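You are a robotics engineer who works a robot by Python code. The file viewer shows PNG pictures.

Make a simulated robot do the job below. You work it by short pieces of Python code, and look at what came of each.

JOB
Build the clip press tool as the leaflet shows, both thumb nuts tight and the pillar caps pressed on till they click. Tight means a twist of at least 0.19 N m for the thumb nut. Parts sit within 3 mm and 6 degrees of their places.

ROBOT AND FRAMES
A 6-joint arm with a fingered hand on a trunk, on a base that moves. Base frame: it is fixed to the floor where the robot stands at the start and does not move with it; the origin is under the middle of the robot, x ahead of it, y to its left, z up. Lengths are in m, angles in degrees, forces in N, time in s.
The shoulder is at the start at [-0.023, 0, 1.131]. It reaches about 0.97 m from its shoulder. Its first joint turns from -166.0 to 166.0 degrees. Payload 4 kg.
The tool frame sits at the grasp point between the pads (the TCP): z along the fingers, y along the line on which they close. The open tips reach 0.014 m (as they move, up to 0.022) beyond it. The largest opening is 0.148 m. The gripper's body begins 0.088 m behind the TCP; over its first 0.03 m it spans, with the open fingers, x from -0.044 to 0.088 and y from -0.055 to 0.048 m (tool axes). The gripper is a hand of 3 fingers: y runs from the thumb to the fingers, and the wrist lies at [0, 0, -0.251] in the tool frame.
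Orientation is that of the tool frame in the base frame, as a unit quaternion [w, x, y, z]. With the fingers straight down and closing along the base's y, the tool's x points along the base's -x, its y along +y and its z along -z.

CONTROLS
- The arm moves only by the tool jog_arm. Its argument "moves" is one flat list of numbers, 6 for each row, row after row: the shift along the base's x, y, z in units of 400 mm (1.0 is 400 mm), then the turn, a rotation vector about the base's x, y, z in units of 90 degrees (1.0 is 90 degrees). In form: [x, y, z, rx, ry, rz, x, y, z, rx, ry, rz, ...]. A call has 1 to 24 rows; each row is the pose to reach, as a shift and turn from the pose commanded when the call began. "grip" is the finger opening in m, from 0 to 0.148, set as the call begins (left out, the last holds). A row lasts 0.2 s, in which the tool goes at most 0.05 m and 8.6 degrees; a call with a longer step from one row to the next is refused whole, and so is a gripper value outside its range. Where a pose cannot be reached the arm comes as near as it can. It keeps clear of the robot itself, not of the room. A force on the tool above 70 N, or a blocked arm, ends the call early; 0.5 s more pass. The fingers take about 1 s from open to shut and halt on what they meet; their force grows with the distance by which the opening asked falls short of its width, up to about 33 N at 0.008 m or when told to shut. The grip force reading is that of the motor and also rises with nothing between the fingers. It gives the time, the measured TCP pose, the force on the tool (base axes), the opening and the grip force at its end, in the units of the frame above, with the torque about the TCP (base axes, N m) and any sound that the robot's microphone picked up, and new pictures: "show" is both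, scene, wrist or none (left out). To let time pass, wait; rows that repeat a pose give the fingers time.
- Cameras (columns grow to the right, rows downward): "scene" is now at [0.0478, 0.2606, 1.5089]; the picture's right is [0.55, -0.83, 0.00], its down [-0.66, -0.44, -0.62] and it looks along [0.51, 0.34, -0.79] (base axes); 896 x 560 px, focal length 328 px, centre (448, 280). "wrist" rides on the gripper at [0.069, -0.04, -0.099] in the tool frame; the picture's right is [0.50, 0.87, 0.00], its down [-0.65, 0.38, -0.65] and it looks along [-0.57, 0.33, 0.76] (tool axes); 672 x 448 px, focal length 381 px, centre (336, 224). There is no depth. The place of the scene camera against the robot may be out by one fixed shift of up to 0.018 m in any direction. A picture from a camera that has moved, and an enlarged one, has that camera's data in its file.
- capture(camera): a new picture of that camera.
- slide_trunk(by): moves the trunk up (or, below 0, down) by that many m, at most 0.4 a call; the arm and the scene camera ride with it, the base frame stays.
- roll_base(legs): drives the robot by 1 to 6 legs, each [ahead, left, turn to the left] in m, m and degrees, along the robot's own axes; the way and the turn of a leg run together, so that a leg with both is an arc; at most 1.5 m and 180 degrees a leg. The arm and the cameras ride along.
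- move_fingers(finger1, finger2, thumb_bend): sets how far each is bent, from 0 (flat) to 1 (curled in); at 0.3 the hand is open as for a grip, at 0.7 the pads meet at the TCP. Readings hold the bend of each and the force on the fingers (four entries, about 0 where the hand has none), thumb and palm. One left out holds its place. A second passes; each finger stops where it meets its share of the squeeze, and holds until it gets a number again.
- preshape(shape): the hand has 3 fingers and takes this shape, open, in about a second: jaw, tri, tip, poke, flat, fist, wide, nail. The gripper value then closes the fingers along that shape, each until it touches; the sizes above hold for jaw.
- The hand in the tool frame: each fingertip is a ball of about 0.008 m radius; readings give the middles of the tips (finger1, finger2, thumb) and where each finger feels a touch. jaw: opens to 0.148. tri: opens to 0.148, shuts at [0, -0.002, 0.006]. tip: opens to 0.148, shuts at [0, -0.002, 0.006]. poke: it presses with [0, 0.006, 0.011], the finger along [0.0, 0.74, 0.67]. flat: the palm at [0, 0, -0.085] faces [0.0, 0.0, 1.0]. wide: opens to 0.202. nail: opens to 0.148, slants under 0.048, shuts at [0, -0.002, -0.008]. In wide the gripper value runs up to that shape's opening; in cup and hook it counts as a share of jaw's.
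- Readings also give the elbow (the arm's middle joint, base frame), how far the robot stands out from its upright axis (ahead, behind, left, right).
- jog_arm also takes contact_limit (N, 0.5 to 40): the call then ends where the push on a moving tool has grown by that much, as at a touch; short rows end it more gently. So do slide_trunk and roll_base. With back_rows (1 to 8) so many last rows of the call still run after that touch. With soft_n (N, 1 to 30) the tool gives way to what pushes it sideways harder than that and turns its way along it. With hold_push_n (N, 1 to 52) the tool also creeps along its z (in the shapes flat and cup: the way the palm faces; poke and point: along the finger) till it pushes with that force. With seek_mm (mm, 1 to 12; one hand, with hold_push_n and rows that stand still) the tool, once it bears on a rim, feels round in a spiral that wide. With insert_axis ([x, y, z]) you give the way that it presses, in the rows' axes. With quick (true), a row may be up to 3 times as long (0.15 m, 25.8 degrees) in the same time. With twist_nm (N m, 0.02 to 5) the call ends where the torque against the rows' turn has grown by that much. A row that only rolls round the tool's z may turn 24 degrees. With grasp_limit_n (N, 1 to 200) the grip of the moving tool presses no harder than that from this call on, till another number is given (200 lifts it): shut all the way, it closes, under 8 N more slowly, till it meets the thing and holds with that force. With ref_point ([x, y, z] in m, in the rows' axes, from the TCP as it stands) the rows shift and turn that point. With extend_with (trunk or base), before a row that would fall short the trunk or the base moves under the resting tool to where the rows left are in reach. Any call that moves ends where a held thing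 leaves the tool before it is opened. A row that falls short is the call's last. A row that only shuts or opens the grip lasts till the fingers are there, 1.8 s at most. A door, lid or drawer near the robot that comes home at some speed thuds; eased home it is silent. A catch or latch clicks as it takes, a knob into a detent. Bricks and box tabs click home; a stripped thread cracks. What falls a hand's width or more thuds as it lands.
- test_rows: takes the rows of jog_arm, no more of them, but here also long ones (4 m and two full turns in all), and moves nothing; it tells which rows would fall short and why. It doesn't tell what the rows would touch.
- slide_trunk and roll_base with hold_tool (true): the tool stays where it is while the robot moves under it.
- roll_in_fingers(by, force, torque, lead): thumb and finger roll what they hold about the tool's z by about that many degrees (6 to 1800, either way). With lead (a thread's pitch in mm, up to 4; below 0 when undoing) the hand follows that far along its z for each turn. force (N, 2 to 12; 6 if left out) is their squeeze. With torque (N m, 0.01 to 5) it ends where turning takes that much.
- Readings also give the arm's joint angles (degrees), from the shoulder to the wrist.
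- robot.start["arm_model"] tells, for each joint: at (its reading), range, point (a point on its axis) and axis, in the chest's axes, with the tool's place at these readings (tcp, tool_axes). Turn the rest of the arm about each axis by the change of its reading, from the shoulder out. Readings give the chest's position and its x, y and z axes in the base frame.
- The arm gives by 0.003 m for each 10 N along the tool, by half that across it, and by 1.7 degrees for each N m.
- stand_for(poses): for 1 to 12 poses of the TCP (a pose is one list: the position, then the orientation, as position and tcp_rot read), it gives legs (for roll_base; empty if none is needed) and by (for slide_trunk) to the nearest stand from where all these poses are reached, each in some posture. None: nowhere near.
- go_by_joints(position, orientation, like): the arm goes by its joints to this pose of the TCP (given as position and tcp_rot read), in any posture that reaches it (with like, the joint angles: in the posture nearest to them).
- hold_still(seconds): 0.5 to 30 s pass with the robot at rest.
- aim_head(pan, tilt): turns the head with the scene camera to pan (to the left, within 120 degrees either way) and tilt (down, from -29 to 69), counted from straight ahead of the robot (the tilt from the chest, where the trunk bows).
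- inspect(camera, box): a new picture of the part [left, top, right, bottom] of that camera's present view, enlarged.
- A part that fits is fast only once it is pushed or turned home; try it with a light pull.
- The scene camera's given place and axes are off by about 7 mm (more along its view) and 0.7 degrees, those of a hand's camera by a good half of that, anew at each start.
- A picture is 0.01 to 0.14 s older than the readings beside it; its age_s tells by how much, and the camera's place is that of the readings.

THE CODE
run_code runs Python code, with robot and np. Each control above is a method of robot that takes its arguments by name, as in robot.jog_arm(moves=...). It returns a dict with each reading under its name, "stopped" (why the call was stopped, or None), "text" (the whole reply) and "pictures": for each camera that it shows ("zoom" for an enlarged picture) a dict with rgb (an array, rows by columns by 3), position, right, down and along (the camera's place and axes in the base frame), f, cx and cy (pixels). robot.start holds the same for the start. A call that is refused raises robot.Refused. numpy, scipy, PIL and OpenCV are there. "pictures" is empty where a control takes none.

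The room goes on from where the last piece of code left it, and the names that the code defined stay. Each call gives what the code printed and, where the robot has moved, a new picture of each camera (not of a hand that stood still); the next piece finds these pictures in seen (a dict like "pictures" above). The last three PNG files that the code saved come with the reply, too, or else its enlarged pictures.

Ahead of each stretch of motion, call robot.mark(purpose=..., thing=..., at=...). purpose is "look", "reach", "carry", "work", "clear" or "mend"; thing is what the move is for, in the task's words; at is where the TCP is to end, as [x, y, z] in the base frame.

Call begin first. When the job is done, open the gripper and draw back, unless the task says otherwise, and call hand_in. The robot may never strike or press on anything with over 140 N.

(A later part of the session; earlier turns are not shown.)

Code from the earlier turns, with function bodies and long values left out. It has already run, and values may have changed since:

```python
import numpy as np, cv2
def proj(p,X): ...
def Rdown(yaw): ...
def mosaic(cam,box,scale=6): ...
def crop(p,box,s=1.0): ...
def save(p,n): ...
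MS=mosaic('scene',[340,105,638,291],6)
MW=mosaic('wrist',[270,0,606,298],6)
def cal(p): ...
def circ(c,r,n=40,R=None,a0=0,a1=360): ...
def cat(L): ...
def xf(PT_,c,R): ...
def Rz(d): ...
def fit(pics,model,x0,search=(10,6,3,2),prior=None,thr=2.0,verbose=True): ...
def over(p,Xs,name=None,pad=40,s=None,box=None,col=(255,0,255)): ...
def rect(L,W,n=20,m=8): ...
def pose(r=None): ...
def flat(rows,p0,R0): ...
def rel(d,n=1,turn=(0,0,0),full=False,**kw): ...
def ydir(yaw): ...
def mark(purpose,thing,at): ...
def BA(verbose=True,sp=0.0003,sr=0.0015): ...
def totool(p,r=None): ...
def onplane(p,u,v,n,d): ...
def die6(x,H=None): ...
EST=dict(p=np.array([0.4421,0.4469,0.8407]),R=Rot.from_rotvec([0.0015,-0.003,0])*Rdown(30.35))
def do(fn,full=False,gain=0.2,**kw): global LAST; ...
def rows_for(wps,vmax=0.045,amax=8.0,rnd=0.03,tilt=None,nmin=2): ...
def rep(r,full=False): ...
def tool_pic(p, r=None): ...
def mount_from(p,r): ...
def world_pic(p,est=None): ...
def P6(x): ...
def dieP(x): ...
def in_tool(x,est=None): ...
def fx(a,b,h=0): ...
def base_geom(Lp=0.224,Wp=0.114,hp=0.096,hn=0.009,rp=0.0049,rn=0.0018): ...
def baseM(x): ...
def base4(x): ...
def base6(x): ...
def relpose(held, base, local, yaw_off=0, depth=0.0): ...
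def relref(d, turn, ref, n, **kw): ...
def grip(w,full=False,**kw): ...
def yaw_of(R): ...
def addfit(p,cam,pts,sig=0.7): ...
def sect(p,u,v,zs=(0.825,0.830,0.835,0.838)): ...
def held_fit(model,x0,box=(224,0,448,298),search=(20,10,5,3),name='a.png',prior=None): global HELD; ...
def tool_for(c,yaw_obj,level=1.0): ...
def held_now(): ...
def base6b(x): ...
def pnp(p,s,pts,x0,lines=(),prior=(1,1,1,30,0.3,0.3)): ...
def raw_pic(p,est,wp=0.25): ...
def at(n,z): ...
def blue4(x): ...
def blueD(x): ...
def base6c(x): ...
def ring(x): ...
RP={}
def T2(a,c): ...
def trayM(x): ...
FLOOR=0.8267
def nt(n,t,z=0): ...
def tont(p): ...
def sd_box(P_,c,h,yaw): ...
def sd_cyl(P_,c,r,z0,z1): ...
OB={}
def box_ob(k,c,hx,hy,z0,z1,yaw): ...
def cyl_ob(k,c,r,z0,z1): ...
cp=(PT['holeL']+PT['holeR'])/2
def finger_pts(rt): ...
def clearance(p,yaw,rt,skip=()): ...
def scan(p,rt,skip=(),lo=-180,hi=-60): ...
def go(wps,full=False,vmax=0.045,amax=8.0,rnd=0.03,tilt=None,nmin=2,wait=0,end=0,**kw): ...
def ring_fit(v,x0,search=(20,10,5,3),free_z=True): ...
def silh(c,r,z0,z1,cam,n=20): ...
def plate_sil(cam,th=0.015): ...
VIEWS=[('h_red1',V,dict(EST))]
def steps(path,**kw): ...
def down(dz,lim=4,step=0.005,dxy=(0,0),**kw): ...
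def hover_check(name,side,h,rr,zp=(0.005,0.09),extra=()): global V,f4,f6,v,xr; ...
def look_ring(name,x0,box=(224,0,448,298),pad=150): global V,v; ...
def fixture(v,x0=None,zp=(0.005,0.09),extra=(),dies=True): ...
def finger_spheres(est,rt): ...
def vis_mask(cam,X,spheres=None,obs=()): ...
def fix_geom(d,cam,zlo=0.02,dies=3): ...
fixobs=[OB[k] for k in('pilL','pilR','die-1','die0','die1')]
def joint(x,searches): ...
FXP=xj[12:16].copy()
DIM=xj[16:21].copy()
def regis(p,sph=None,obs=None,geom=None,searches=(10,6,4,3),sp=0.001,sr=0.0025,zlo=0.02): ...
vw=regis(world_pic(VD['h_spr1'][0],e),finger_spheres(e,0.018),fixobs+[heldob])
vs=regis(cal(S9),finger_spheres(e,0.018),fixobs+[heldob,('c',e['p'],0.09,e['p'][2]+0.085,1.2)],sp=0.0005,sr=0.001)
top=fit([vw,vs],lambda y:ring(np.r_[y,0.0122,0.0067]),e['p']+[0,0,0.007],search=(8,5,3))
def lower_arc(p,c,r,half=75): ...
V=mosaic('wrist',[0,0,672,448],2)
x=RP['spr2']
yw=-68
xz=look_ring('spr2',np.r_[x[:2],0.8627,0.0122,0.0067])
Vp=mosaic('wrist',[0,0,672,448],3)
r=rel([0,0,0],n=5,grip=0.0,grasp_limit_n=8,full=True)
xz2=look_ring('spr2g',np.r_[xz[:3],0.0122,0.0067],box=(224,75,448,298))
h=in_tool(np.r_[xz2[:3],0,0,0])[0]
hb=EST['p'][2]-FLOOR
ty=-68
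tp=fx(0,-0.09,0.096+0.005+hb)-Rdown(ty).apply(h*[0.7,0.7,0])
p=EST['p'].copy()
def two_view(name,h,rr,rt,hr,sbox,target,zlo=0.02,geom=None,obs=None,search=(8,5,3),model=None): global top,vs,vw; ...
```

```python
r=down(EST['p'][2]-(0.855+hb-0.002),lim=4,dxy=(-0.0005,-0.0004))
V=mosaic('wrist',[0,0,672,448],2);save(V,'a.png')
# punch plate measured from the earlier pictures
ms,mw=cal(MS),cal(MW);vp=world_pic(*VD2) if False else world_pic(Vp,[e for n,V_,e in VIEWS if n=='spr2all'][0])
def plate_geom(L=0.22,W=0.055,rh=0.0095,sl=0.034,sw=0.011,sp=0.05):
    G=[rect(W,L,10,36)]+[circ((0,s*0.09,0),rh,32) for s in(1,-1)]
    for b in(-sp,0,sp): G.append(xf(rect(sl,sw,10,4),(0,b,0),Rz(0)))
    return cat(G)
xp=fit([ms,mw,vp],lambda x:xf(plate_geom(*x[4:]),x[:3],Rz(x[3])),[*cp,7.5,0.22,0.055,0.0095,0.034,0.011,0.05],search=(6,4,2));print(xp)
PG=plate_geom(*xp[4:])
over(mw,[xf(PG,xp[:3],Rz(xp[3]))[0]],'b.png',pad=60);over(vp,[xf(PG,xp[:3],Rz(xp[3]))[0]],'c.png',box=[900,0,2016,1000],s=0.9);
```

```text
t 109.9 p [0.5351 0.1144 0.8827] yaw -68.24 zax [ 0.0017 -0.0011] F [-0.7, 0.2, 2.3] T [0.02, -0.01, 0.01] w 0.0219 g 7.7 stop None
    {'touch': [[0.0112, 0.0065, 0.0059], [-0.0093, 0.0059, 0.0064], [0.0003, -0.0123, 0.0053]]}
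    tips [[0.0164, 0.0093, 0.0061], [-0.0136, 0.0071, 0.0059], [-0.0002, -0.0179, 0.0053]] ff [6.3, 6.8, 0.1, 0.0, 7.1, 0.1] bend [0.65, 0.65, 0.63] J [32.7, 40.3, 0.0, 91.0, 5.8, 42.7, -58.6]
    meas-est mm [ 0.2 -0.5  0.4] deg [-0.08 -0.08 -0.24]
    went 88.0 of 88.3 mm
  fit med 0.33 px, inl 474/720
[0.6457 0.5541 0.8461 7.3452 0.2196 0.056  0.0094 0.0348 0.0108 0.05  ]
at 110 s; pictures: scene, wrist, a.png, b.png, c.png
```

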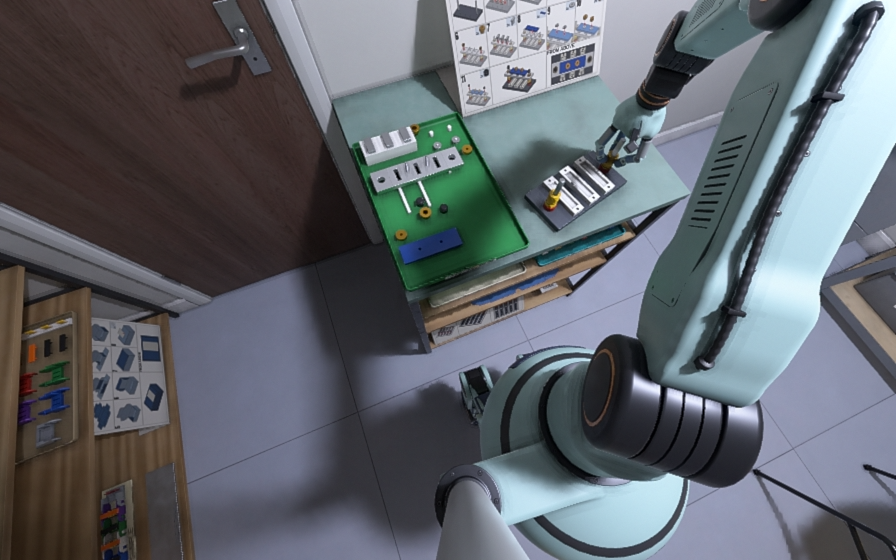

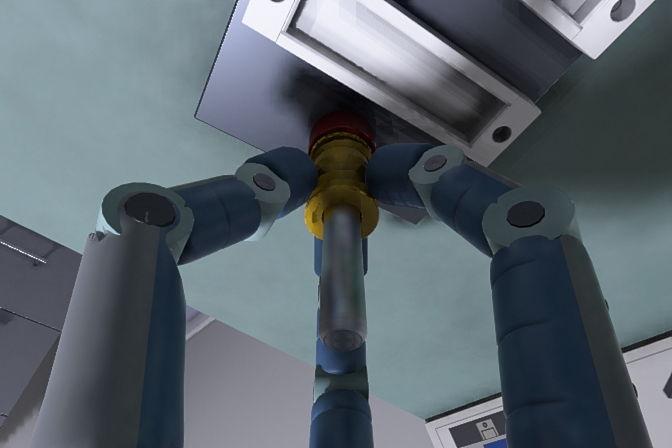

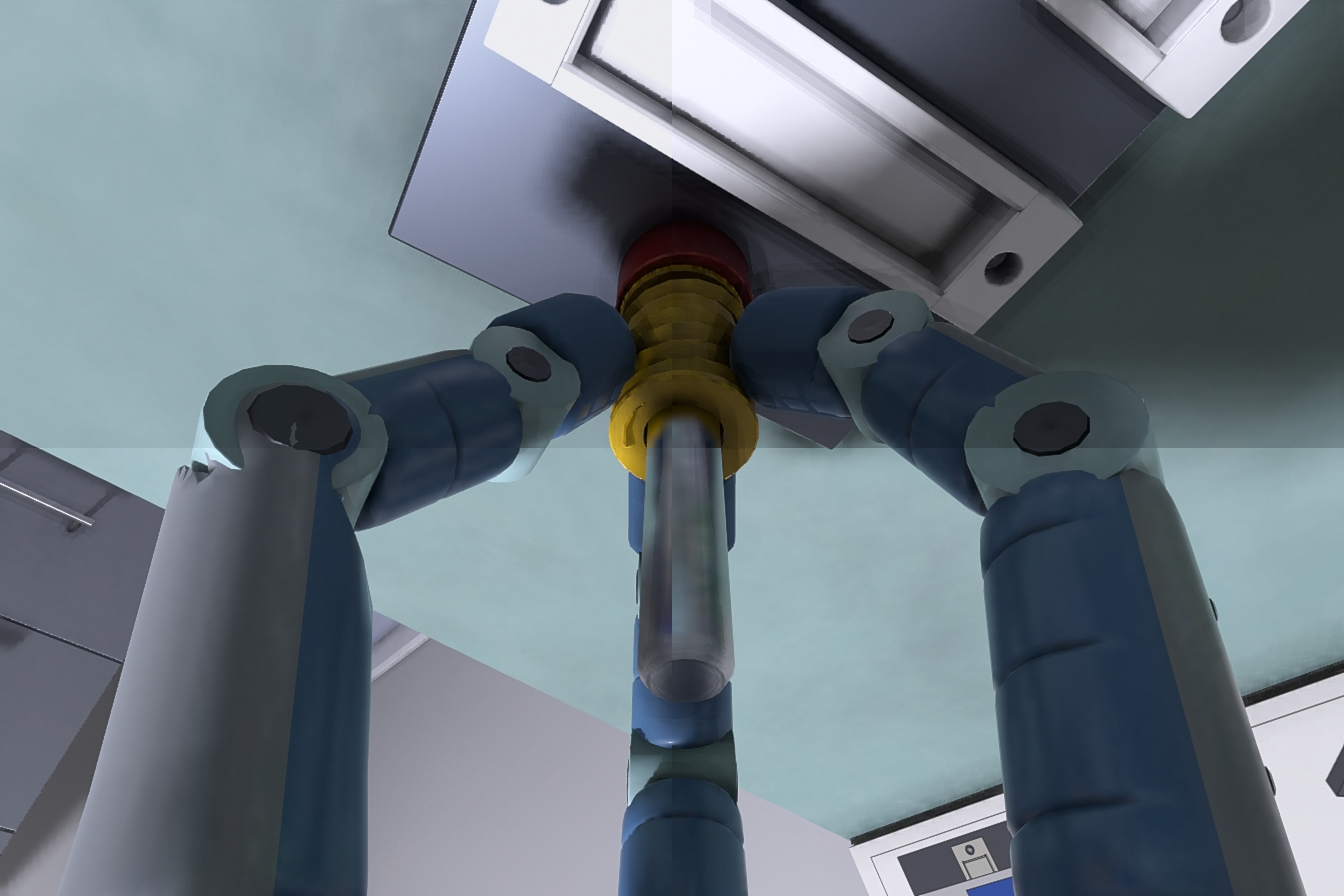

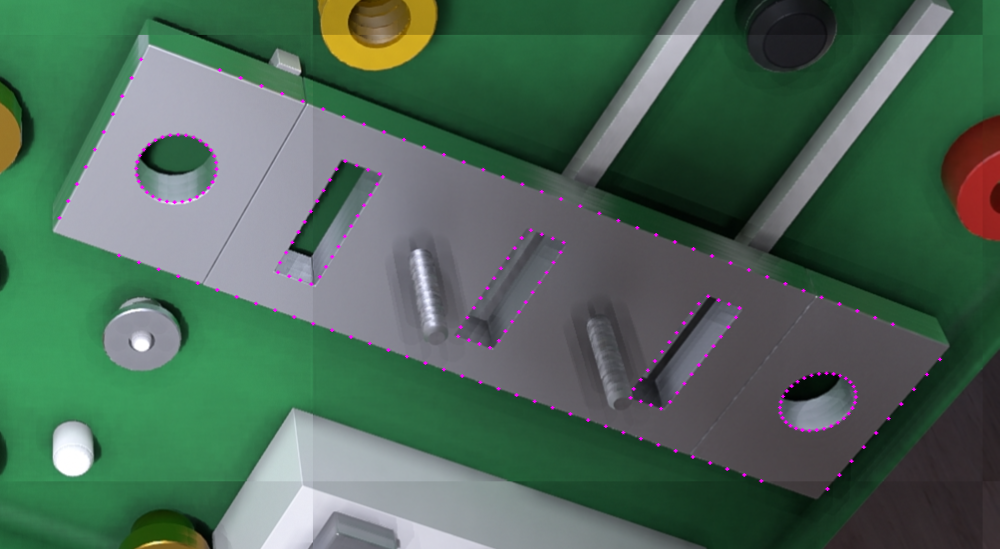

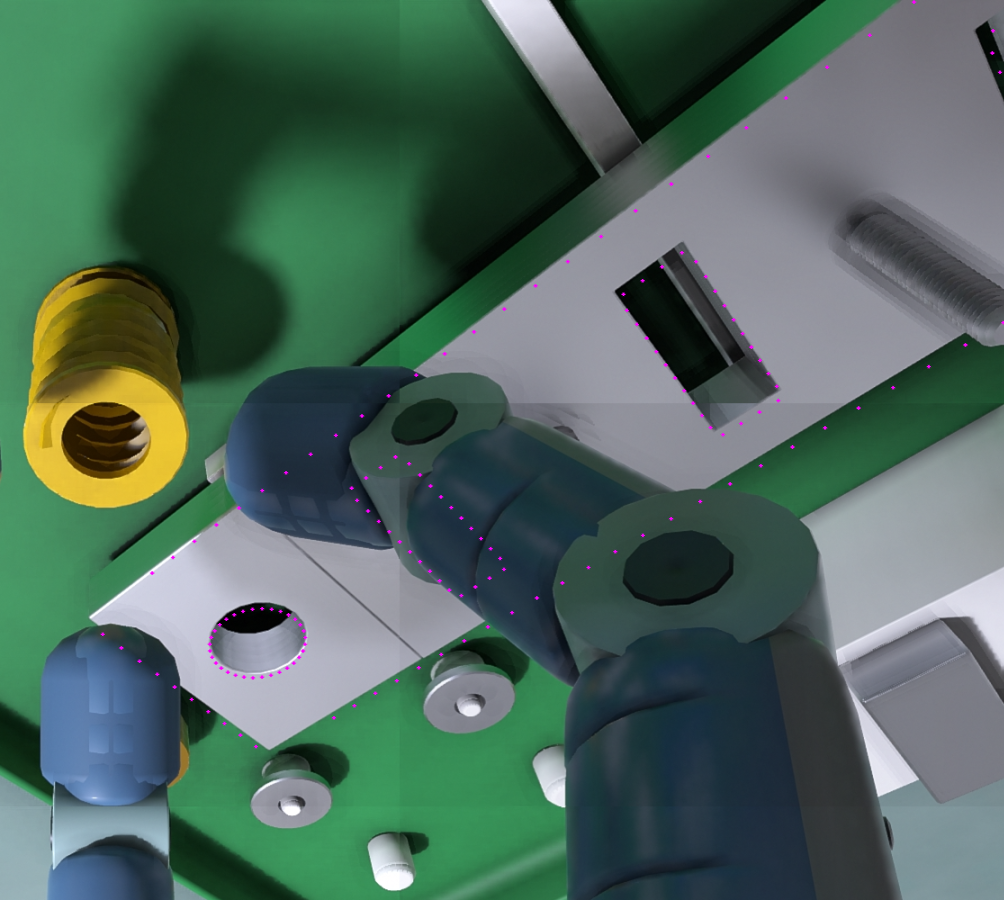

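```python
OB.pop('spr2');p=EST['p'].copy()
yw=xp[3]-90;g=xp[:3]+0.0115*ydir(yw)+nt(0,-0.005)
print(clearance(np.r_[g[:2],0.8445],yw,0.056,['plate','studL','studR']),clearance(np.r_[g[:2],0.8445],yw,0.046,['plate','studL','studR']))
mark('clear','second spring',[p[0],p[1],0.96])
rel([0,0,0.001],n=2,grip=0.096)
mark('reach','punch plate',[g[0],g[1],0.8445])
go([([p[0],p[1],0.98],-68),([g[0]-0.01,g[1]-0.03,0.965],yw),([g[0],g[1],0.89],yw)],rnd=0.022,full=True)
V=mosaic('wrist',[0,0,672,448],3);v=world_pic(V);VIEWS.append(('plate',V,dict(EST)))
def masked(G,x6,v,rt,est=None,obs=()):
    X,T=xf(G,*P6(np.r_[x6,0,0][:6]));m=vis_mask(v['position'],X,finger_spheres(est or EST,rt),obs)
    G2=(G[0][m],G[1][m]);return lambda x:xf(G2,*P6(np.r_[x,0,0][:6]))
M=masked(PG,xp[:4],v,0.056)
x4=fit([v],M,xp[:4],search=(14,8,4,2));print(x4,xp[:4])
over(v,[M(x4)[0]],'a.png',box=[0,0,2016,1344],s=0.7);
```

```text
(np.float64(0.0019624317489729814), 'rail1') (np.float64(0.0019749947051055233), 'rail1')
t 111.5 p [0.5352 0.1144 0.8826] yaw -68.24 zax [ 0.0017 -0.0011] F [0.2, -0.5, -1.0] T [-0.01, -0.03, -0.01] w 0.0943 g 0.0 stop None
    meas-est mm [ 0.3 -0.4 -0.8] deg [-0.07 -0.07 -0.19]
t 114.9 p [0.6559 0.552  0.8898] yaw -82.62 zax [-0.0041 -0.0017] F [0.8, 0.8, -0.3] T [-0.04, 0.01, 0.02] w 0.0947 g 0.2 stop None
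    tips [[0.0484, 0.0282, 0.0061], [-0.0484, 0.0275, 0.006], [0.0005, -0.0562, 0.0061]] ff [0.0, 0.0, 0.0, 0.0, 0.1, 0.1] bend [0.44, 0.44, 0.45] J [-13.0, 45.2, 0.0, 77.1, -2.1, 50.8, 6.8]
    meas-est mm [-1.9  1.4 -0.2] deg [-0.1   0.24  0.03]
  fit med 0.49 px, inl 127/240
[0.6475 0.5535 0.8446 7.297 ] [0.6457 0.5541 0.8461 7.3452]
at 115 s; pictures: scene, wrist, a.png
```

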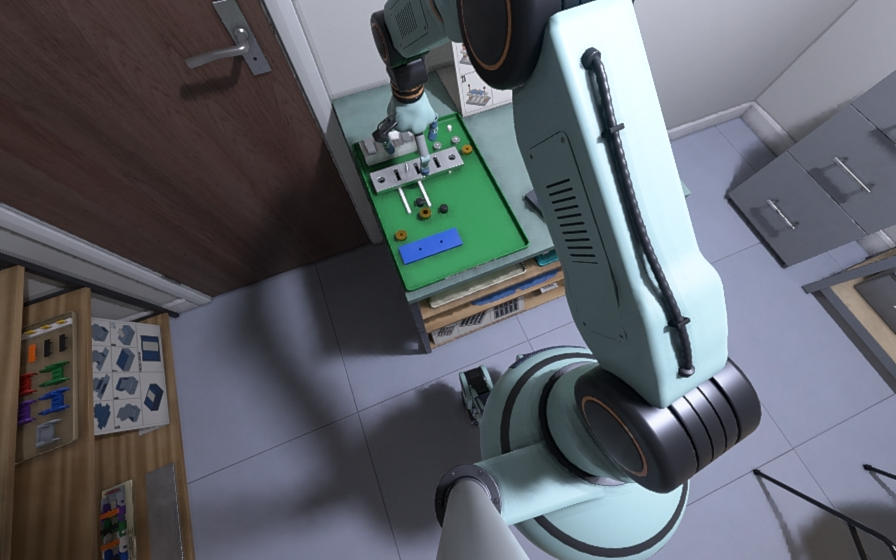

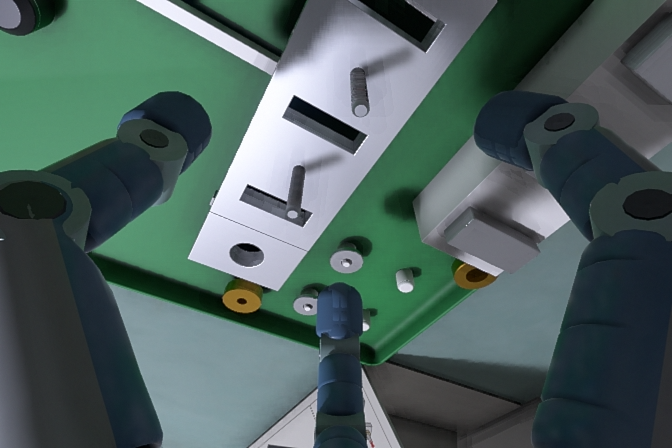

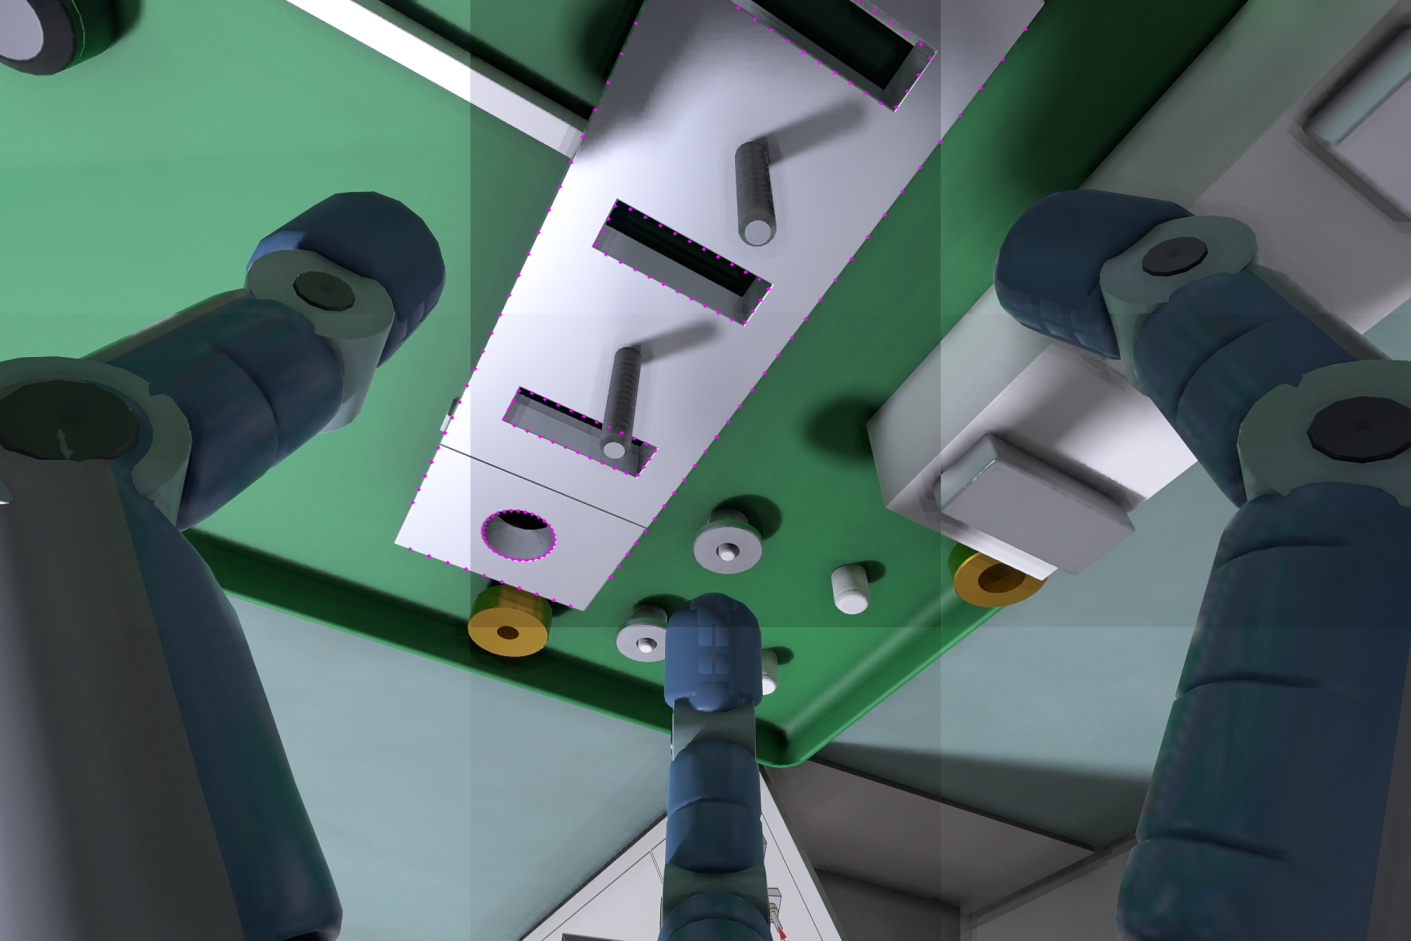

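```python
yw=x4[3]-90;g=x4[:3]+0.0115*ydir(yw)+nt(0,-0.005)
go([([g[0],g[1],0.8433],yw)],vmax=0.015,full=True)
r=rel([0,0,0],n=6,grip=0.0,grasp_limit_n=16,full=True)
mark('carry','punch plate',[0.511,0.204,0.902])
r=rel([0,0,0.015],n=3,full=True)
V=mosaic('wrist',[0,0,672,448],3);v=world_pic(V);VIEWS.append(('plate_g',V,dict(EST)))
x0=np.r_[x4[:2],x4[2]+0.015,x4[3],0,0];M=masked(PG,x0,v,0.042)
xh=fit([v],M,x0,search=(20,10,5,3));print(xh);HELD=in_tool(xh);print(HELD[0])
over(v,[M(xh)[0]],'a.png',box=[0,0,2016,1344],s=0.7);
```

```text
t 116.2 p [0.6599 0.5508 0.8428] yaw -82.62 zax [-0.0026 -0.003 ] F [-0.6, 0.1, -0.7] T [0.0, 0.0, -0.01] w 0.0947 g 0.1 stop None
    tips [[0.0484, 0.0282, 0.0061], [-0.0484, 0.0275, 0.006], [0.0005, -0.0562, 0.0061]] ff [0.1, 0.1, 0.0, 0.0, 0.0, 0.1] bend [0.44, 0.44, 0.45] J [-12.6, 50.0, 0.0, 76.1, -2.1, 46.9, 6.5]
    meas-est mm [ 0.4  0.8 -0.5] deg [-0.17  0.15  0.08]
t 118.5 p [0.6598 0.551  0.843 ] yaw -82.62 zax [-0.0026 -0.003 ] F [0.1, 0.4, 0.2] T [0.0, -0.01, 0.0] w 0.0702 g 16.2 stop None
    {'mean force': [0.57, 0.3, 0.14], 'touch': [[0.0302, 0.0131, 0.006], [-0.0339, 0.0132, 0.0063], [-0.0001, -0.0431, 0.0053]]}
    tips [[0.0305, 0.0177, 0.0061], [-0.0346, 0.0204, 0.0065], [-0.0004, -0.0487, 0.0058]] ff [3.0, 0.8, 0.0, 0.0, 3.5, 0.0] bend [0.55, 0.53, 0.48] J [-12.6, 50.0, 0.0, 76.1, -2.1, 46.9, 6.6]
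    meas-est mm [ 0.2  0.8 -0.2] deg [-0.14  0.12  0.07]
t 119.6 p [0.6593 0.5497 0.8582] yaw -82.54 zax [0. 0.] F [-0.3, 0.6, -3.9] T [0.02, -0.07, 0.0] w 0.0639 g 16.1 stop None
    {'touch': [[0.0203, 0.0105, 0.0038], [-0.0227, 0.0106, 0.0041], [0.0005, -0.0454, 0.0058]]}
    tips [[0.0199, 0.0154, 0.004], [-0.0224, 0.0163, 0.0041], [0.0008, -0.0501, 0.0058]] ff [12.4, 8.8, 0.0, 0.0, 21.2, 0.1] bend [0.61, 0.6, 0.47] J [-12.7, 48.4, 0.0, 76.6, -2.1, 47.9, 6.6]
    meas-est mm [-0.3 -0.7  0. ] deg [ 0.06 -0.05  0.13]
  fit med 0.88 px, inl 43/223
[ 0.6466  0.5533  0.8596  6.6381  0.084  -1.0037]
[ 0.0046 -0.0126 -0.0015]
at 120 s; pictures: scene, wrist, a.png
```

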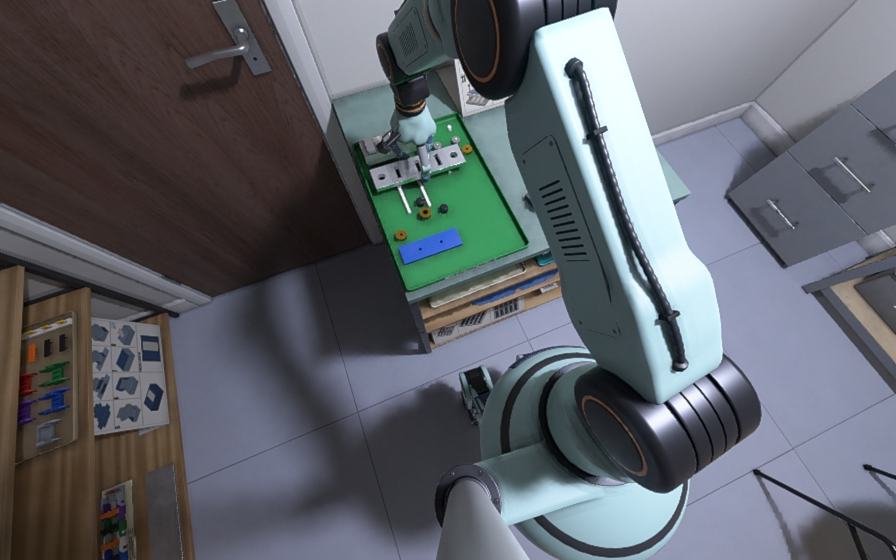

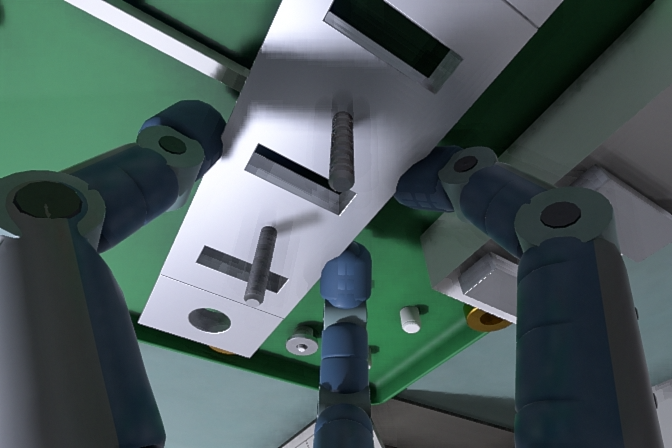

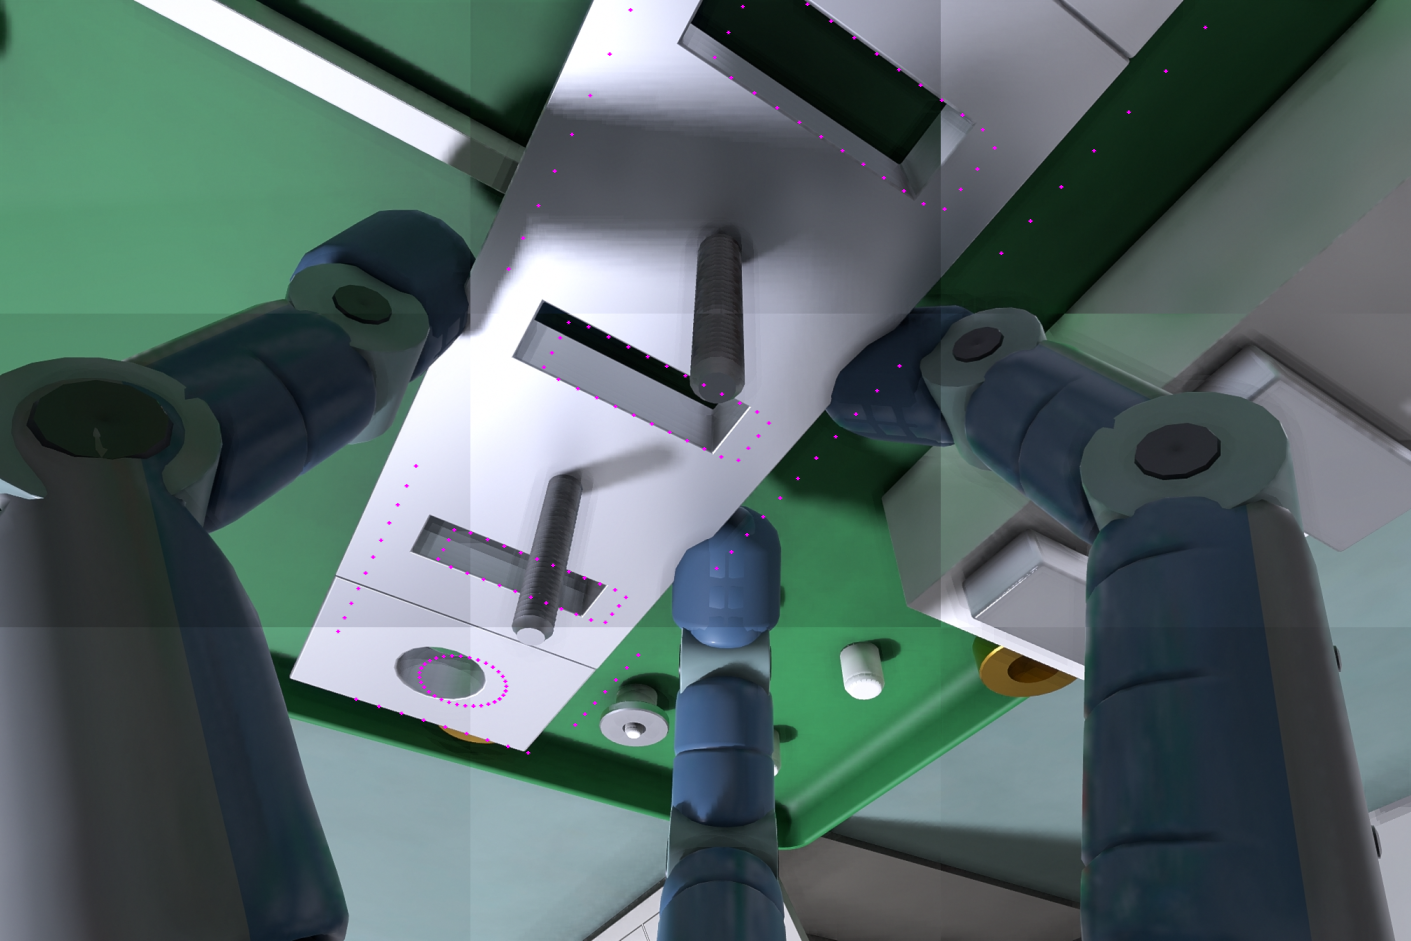

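```python
x0=xh+np.r_[nt(-0.0048,0),0,0,0]
M=masked(PG,x0,v,0.042);xh=fit([v],M,x0,search=(14,8,4,2));print(xh);HELD=in_tool(xh);print(HELD[0])
over(v,[M(xh)[0]],'c.png',box=[0,0,2016,1344],s=0.5)
c,R=P6(xh)
hs=[]
for s in(1,-1):
    y=fit([v],lambda y:xf(circ((y[0],s*0.025,y[1]),0.0021,20),c,R),[0,0.0315],search=(14,8,4));hs.append(y)
print('studs',hs)
tp,ty,tt=tool_for(fx(0,0,0.096+0.007+0.012),FXP[3],1.0);print(tp,ty,tt.as_rotvec(degrees=True))
assert abs(HELD[0][1]+0.0174)<0.002
p=EST['p'].copy()
go([([p[0],p[1],0.93],yw),([p[0]-0.04,p[1]-0.1,0.975],yw+4),([tp[0],tp[1],0.975],ty),(tp,ty)],rnd=0.03,vmax=0.035,tilt=tt,full=True)
V=mosaic('wrist',[0,0,672,448],3);v=world_pic(V);VIEWS.append(('plate_h',V,dict(EST)))
Sx=mosaic('scene',[510,120,659,213],6)
x0=held_now();M=masked(PG,x0,v,0.042);xh=fit([v],M,x0,search=(14,8,4,2));print(xh,in_tool(xh)[0])
over(v,[M(xh)[0],xf(fix_geom(DIM,Rz(-FXP[3]).apply(v['position']-FXP[:3]),0.055),FXP[:3],Rz(FXP[3]))[0]],'a.png',box=[0,0,2016,1344],s=0.7);save(Sx,'b.png')
```

```text
fit med 0.66 px, inl 106/218
[ 0.6421  0.5528  0.8592  6.1894 -0.1032 -0.8955]
[ 0.0046 -0.0171 -0.001 ]
  fit med 0.86 px, inl 9/20
  fit med 0.53 px, inl 13/20
studs [array([0.0001, 0.0323]), array([-0.    ,  0.0323])]
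[0.5186 0.2024 0.9539] -67.46306802932529 [-0.2095  0.9275 -0.0013]
t 123.3 p [0.5183 0.2031 0.9549] yaw -67.47 zax [-0.0205 -0.0055] F [0.9, -0.2, -4.2] T [0.0, -0.03, 0.04] w 0.0659 g 16.6 stop None
    {'touch': [[0.02, 0.0106, 0.0046], [-0.0238, 0.0091, 0.0041], [0.0006, -0.0463, 0.0055]]}
    tips [[0.0202, 0.0159, 0.004], [-0.024, 0.0138, 0.0033], [0.0003, -0.0516, 0.0061]] ff [12.6, 9.3, 0.1, 0.0, 22.0, 0.0] bend [0.62, 0.6, 0.47] J [25.3, 26.7, 0.0, 101.9, 3.2, 45.8, -50.0]
    meas-est mm [-0.3  0.7  1. ] deg [-0.11  0.25 -0.01]
  fit med 0.51 px, inl 102/219
[ 0.5004  0.199   0.955  21.2469 -0.1652 -0.3135] [ 0.0039 -0.0181 -0.0008]
at 123 s; pictures: scene, wrist, c.png, a.png, b.png
```

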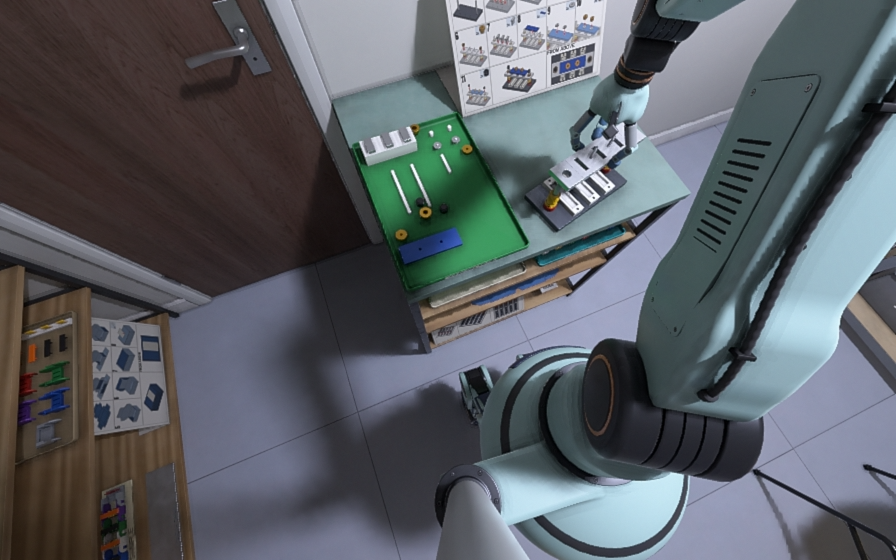

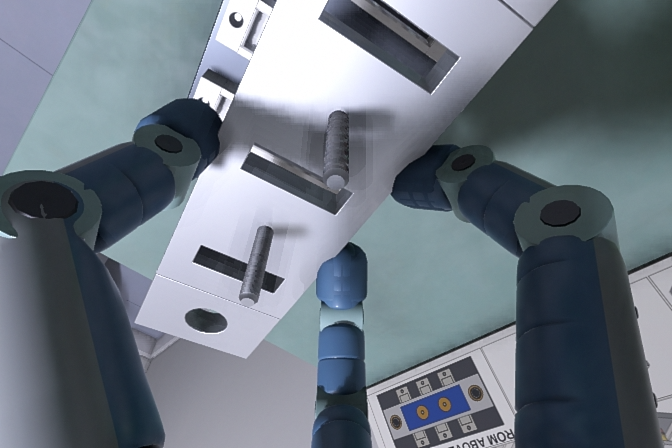

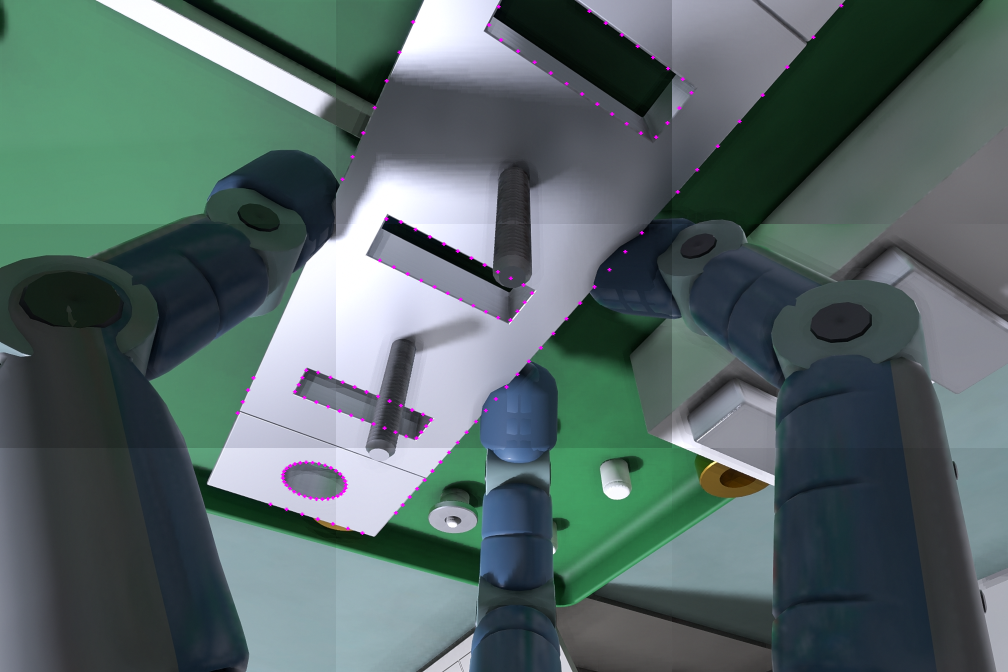

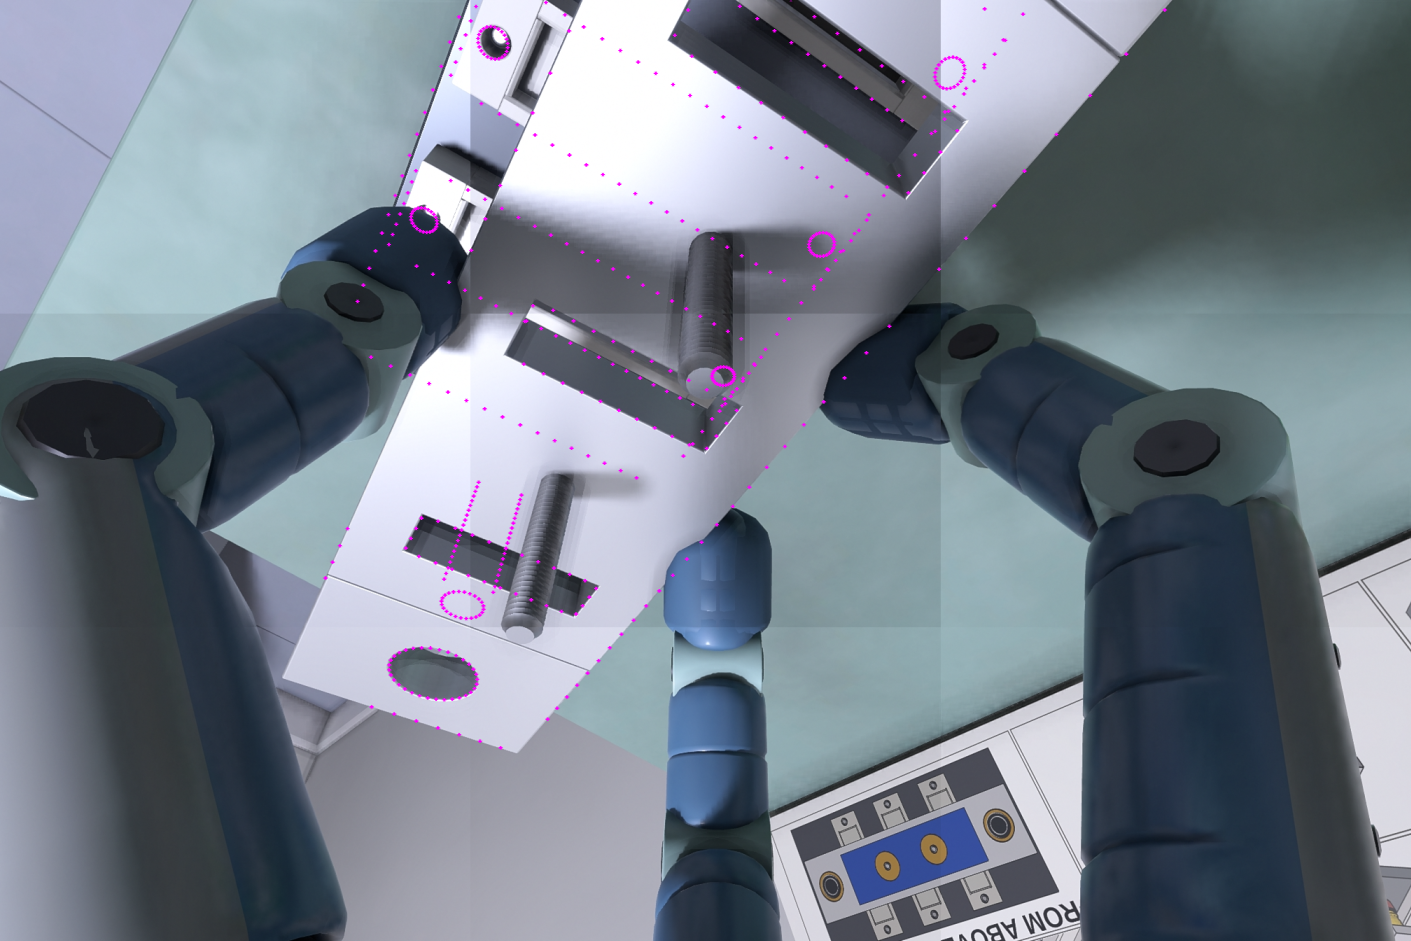

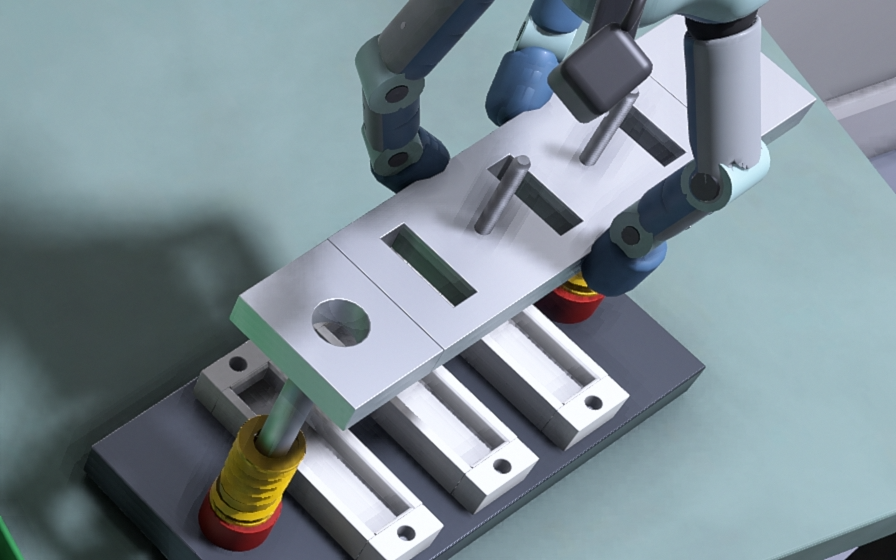

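```python
r=down(0.048,lim=4,dxy=(0.0005,0.0008))
def plate_check(name):
    global vw,vs,xq
    V=mosaic('wrist',[0,0,672,448],3);e=dict(EST);VIEWS.append((name,V,e));Sx=mosaic('scene',[510,120,659,213],6)
    x0=held_now();w=world_pic(V,e);s=cal(Sx)
    pl=('b',x0[:3]-[0,0,0.006],np.array([0.028,0.11,0.006]),x0[3])
    sph=finger_spheres(e,0.042)
    def geom(cam):
        cl=Rz(-FXP[3]).apply(cam-FXP[:3]);G=cat([fix_geom(DIM,cl,x0[2]-FXP[2]+0.004)]);return xf(G,FXP[:3],Rz(FXP[3]))
    vw=regis(w,sph,fixobs+[pl],geom=geom(w['position']));vs=regis(s,sph,fixobs+[pl,('c',e['p'],0.09,e['p'][2]+0.085,1.2)],geom=geom(s['position']),sp=0.0005,sr=0.001)
    x0[:3]+=vw['position']-w['position']
    xq=fit([vw,vs],lambda x:xf(PG,*P6(x)),x0,search=(8,5,3,2))
    c,R=P6(xq);print(xq)
    for sd in(1,-1): print('hole-pillar mm (a,b)',Rz(-FXP[3]).apply(c+R.apply([0,0.09*sd,0])-fx(0,0.09*sd))*1000)
    over(vw,[vw['X'],xf(PG,c,R)[0]],'a.png',box=[0,0,2016,1344],s=0.7);over(vs,[vs['X'],xf(PG,c,R)[0]],'b.png',box=[60,40,860,560],s=1.7)
plate_check('plate_low')
```

```text
t 125.7 p [0.5192 0.2008 0.9067] yaw -67.47 zax [-0.0189 -0.0066] F [-0.5, -0.9, -3.3] T [0.0, -0.05, 0.02] w 0.0659 g 15.9 stop None
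    {'touch': [[0.0204, 0.0104, 0.0044], [-0.0245, 0.0099, 0.0036], [0.0001, -0.046, 0.0055]]}
    tips [[0.0202, 0.0159, 0.004], [-0.024, 0.0138, 0.0033], [0.0003, -0.0516, 0.0061]] ff [12.7, 9.2, 0.0, 0.0, 21.9, 0.0] bend [0.62, 0.6, 0.47] J [25.0, 31.6, 0.0, 102.9, 3.5, 39.9, -50.1]
    meas-est mm [ 0.1 -2.4  0.8] deg [-0.17  0.15 -0.01]
    went 47.2 of 48.0 mm
  regis n 94 med 0.26 shift mm [ 0.5 -0.6  0.9] rot mrad [ 0.2 -0.5 -4.2]
  regis n 270 med 0.59 shift mm [-0.1  0.1 -0.1] rot mrad [-0.6  0.2  0.2]
  fit med 0.44 px, inl 251/480
[ 0.5007  0.1997  0.9091 21.518  -0.0401  0.5555]
hole-pillar mm (a,b) [-0.6245 -0.2081 69.1434]
hole-pillar mm (a,b) [-0.2483 -0.207  68.6206]
at 126 s; pictures: scene, wrist, a.png, b.png
```

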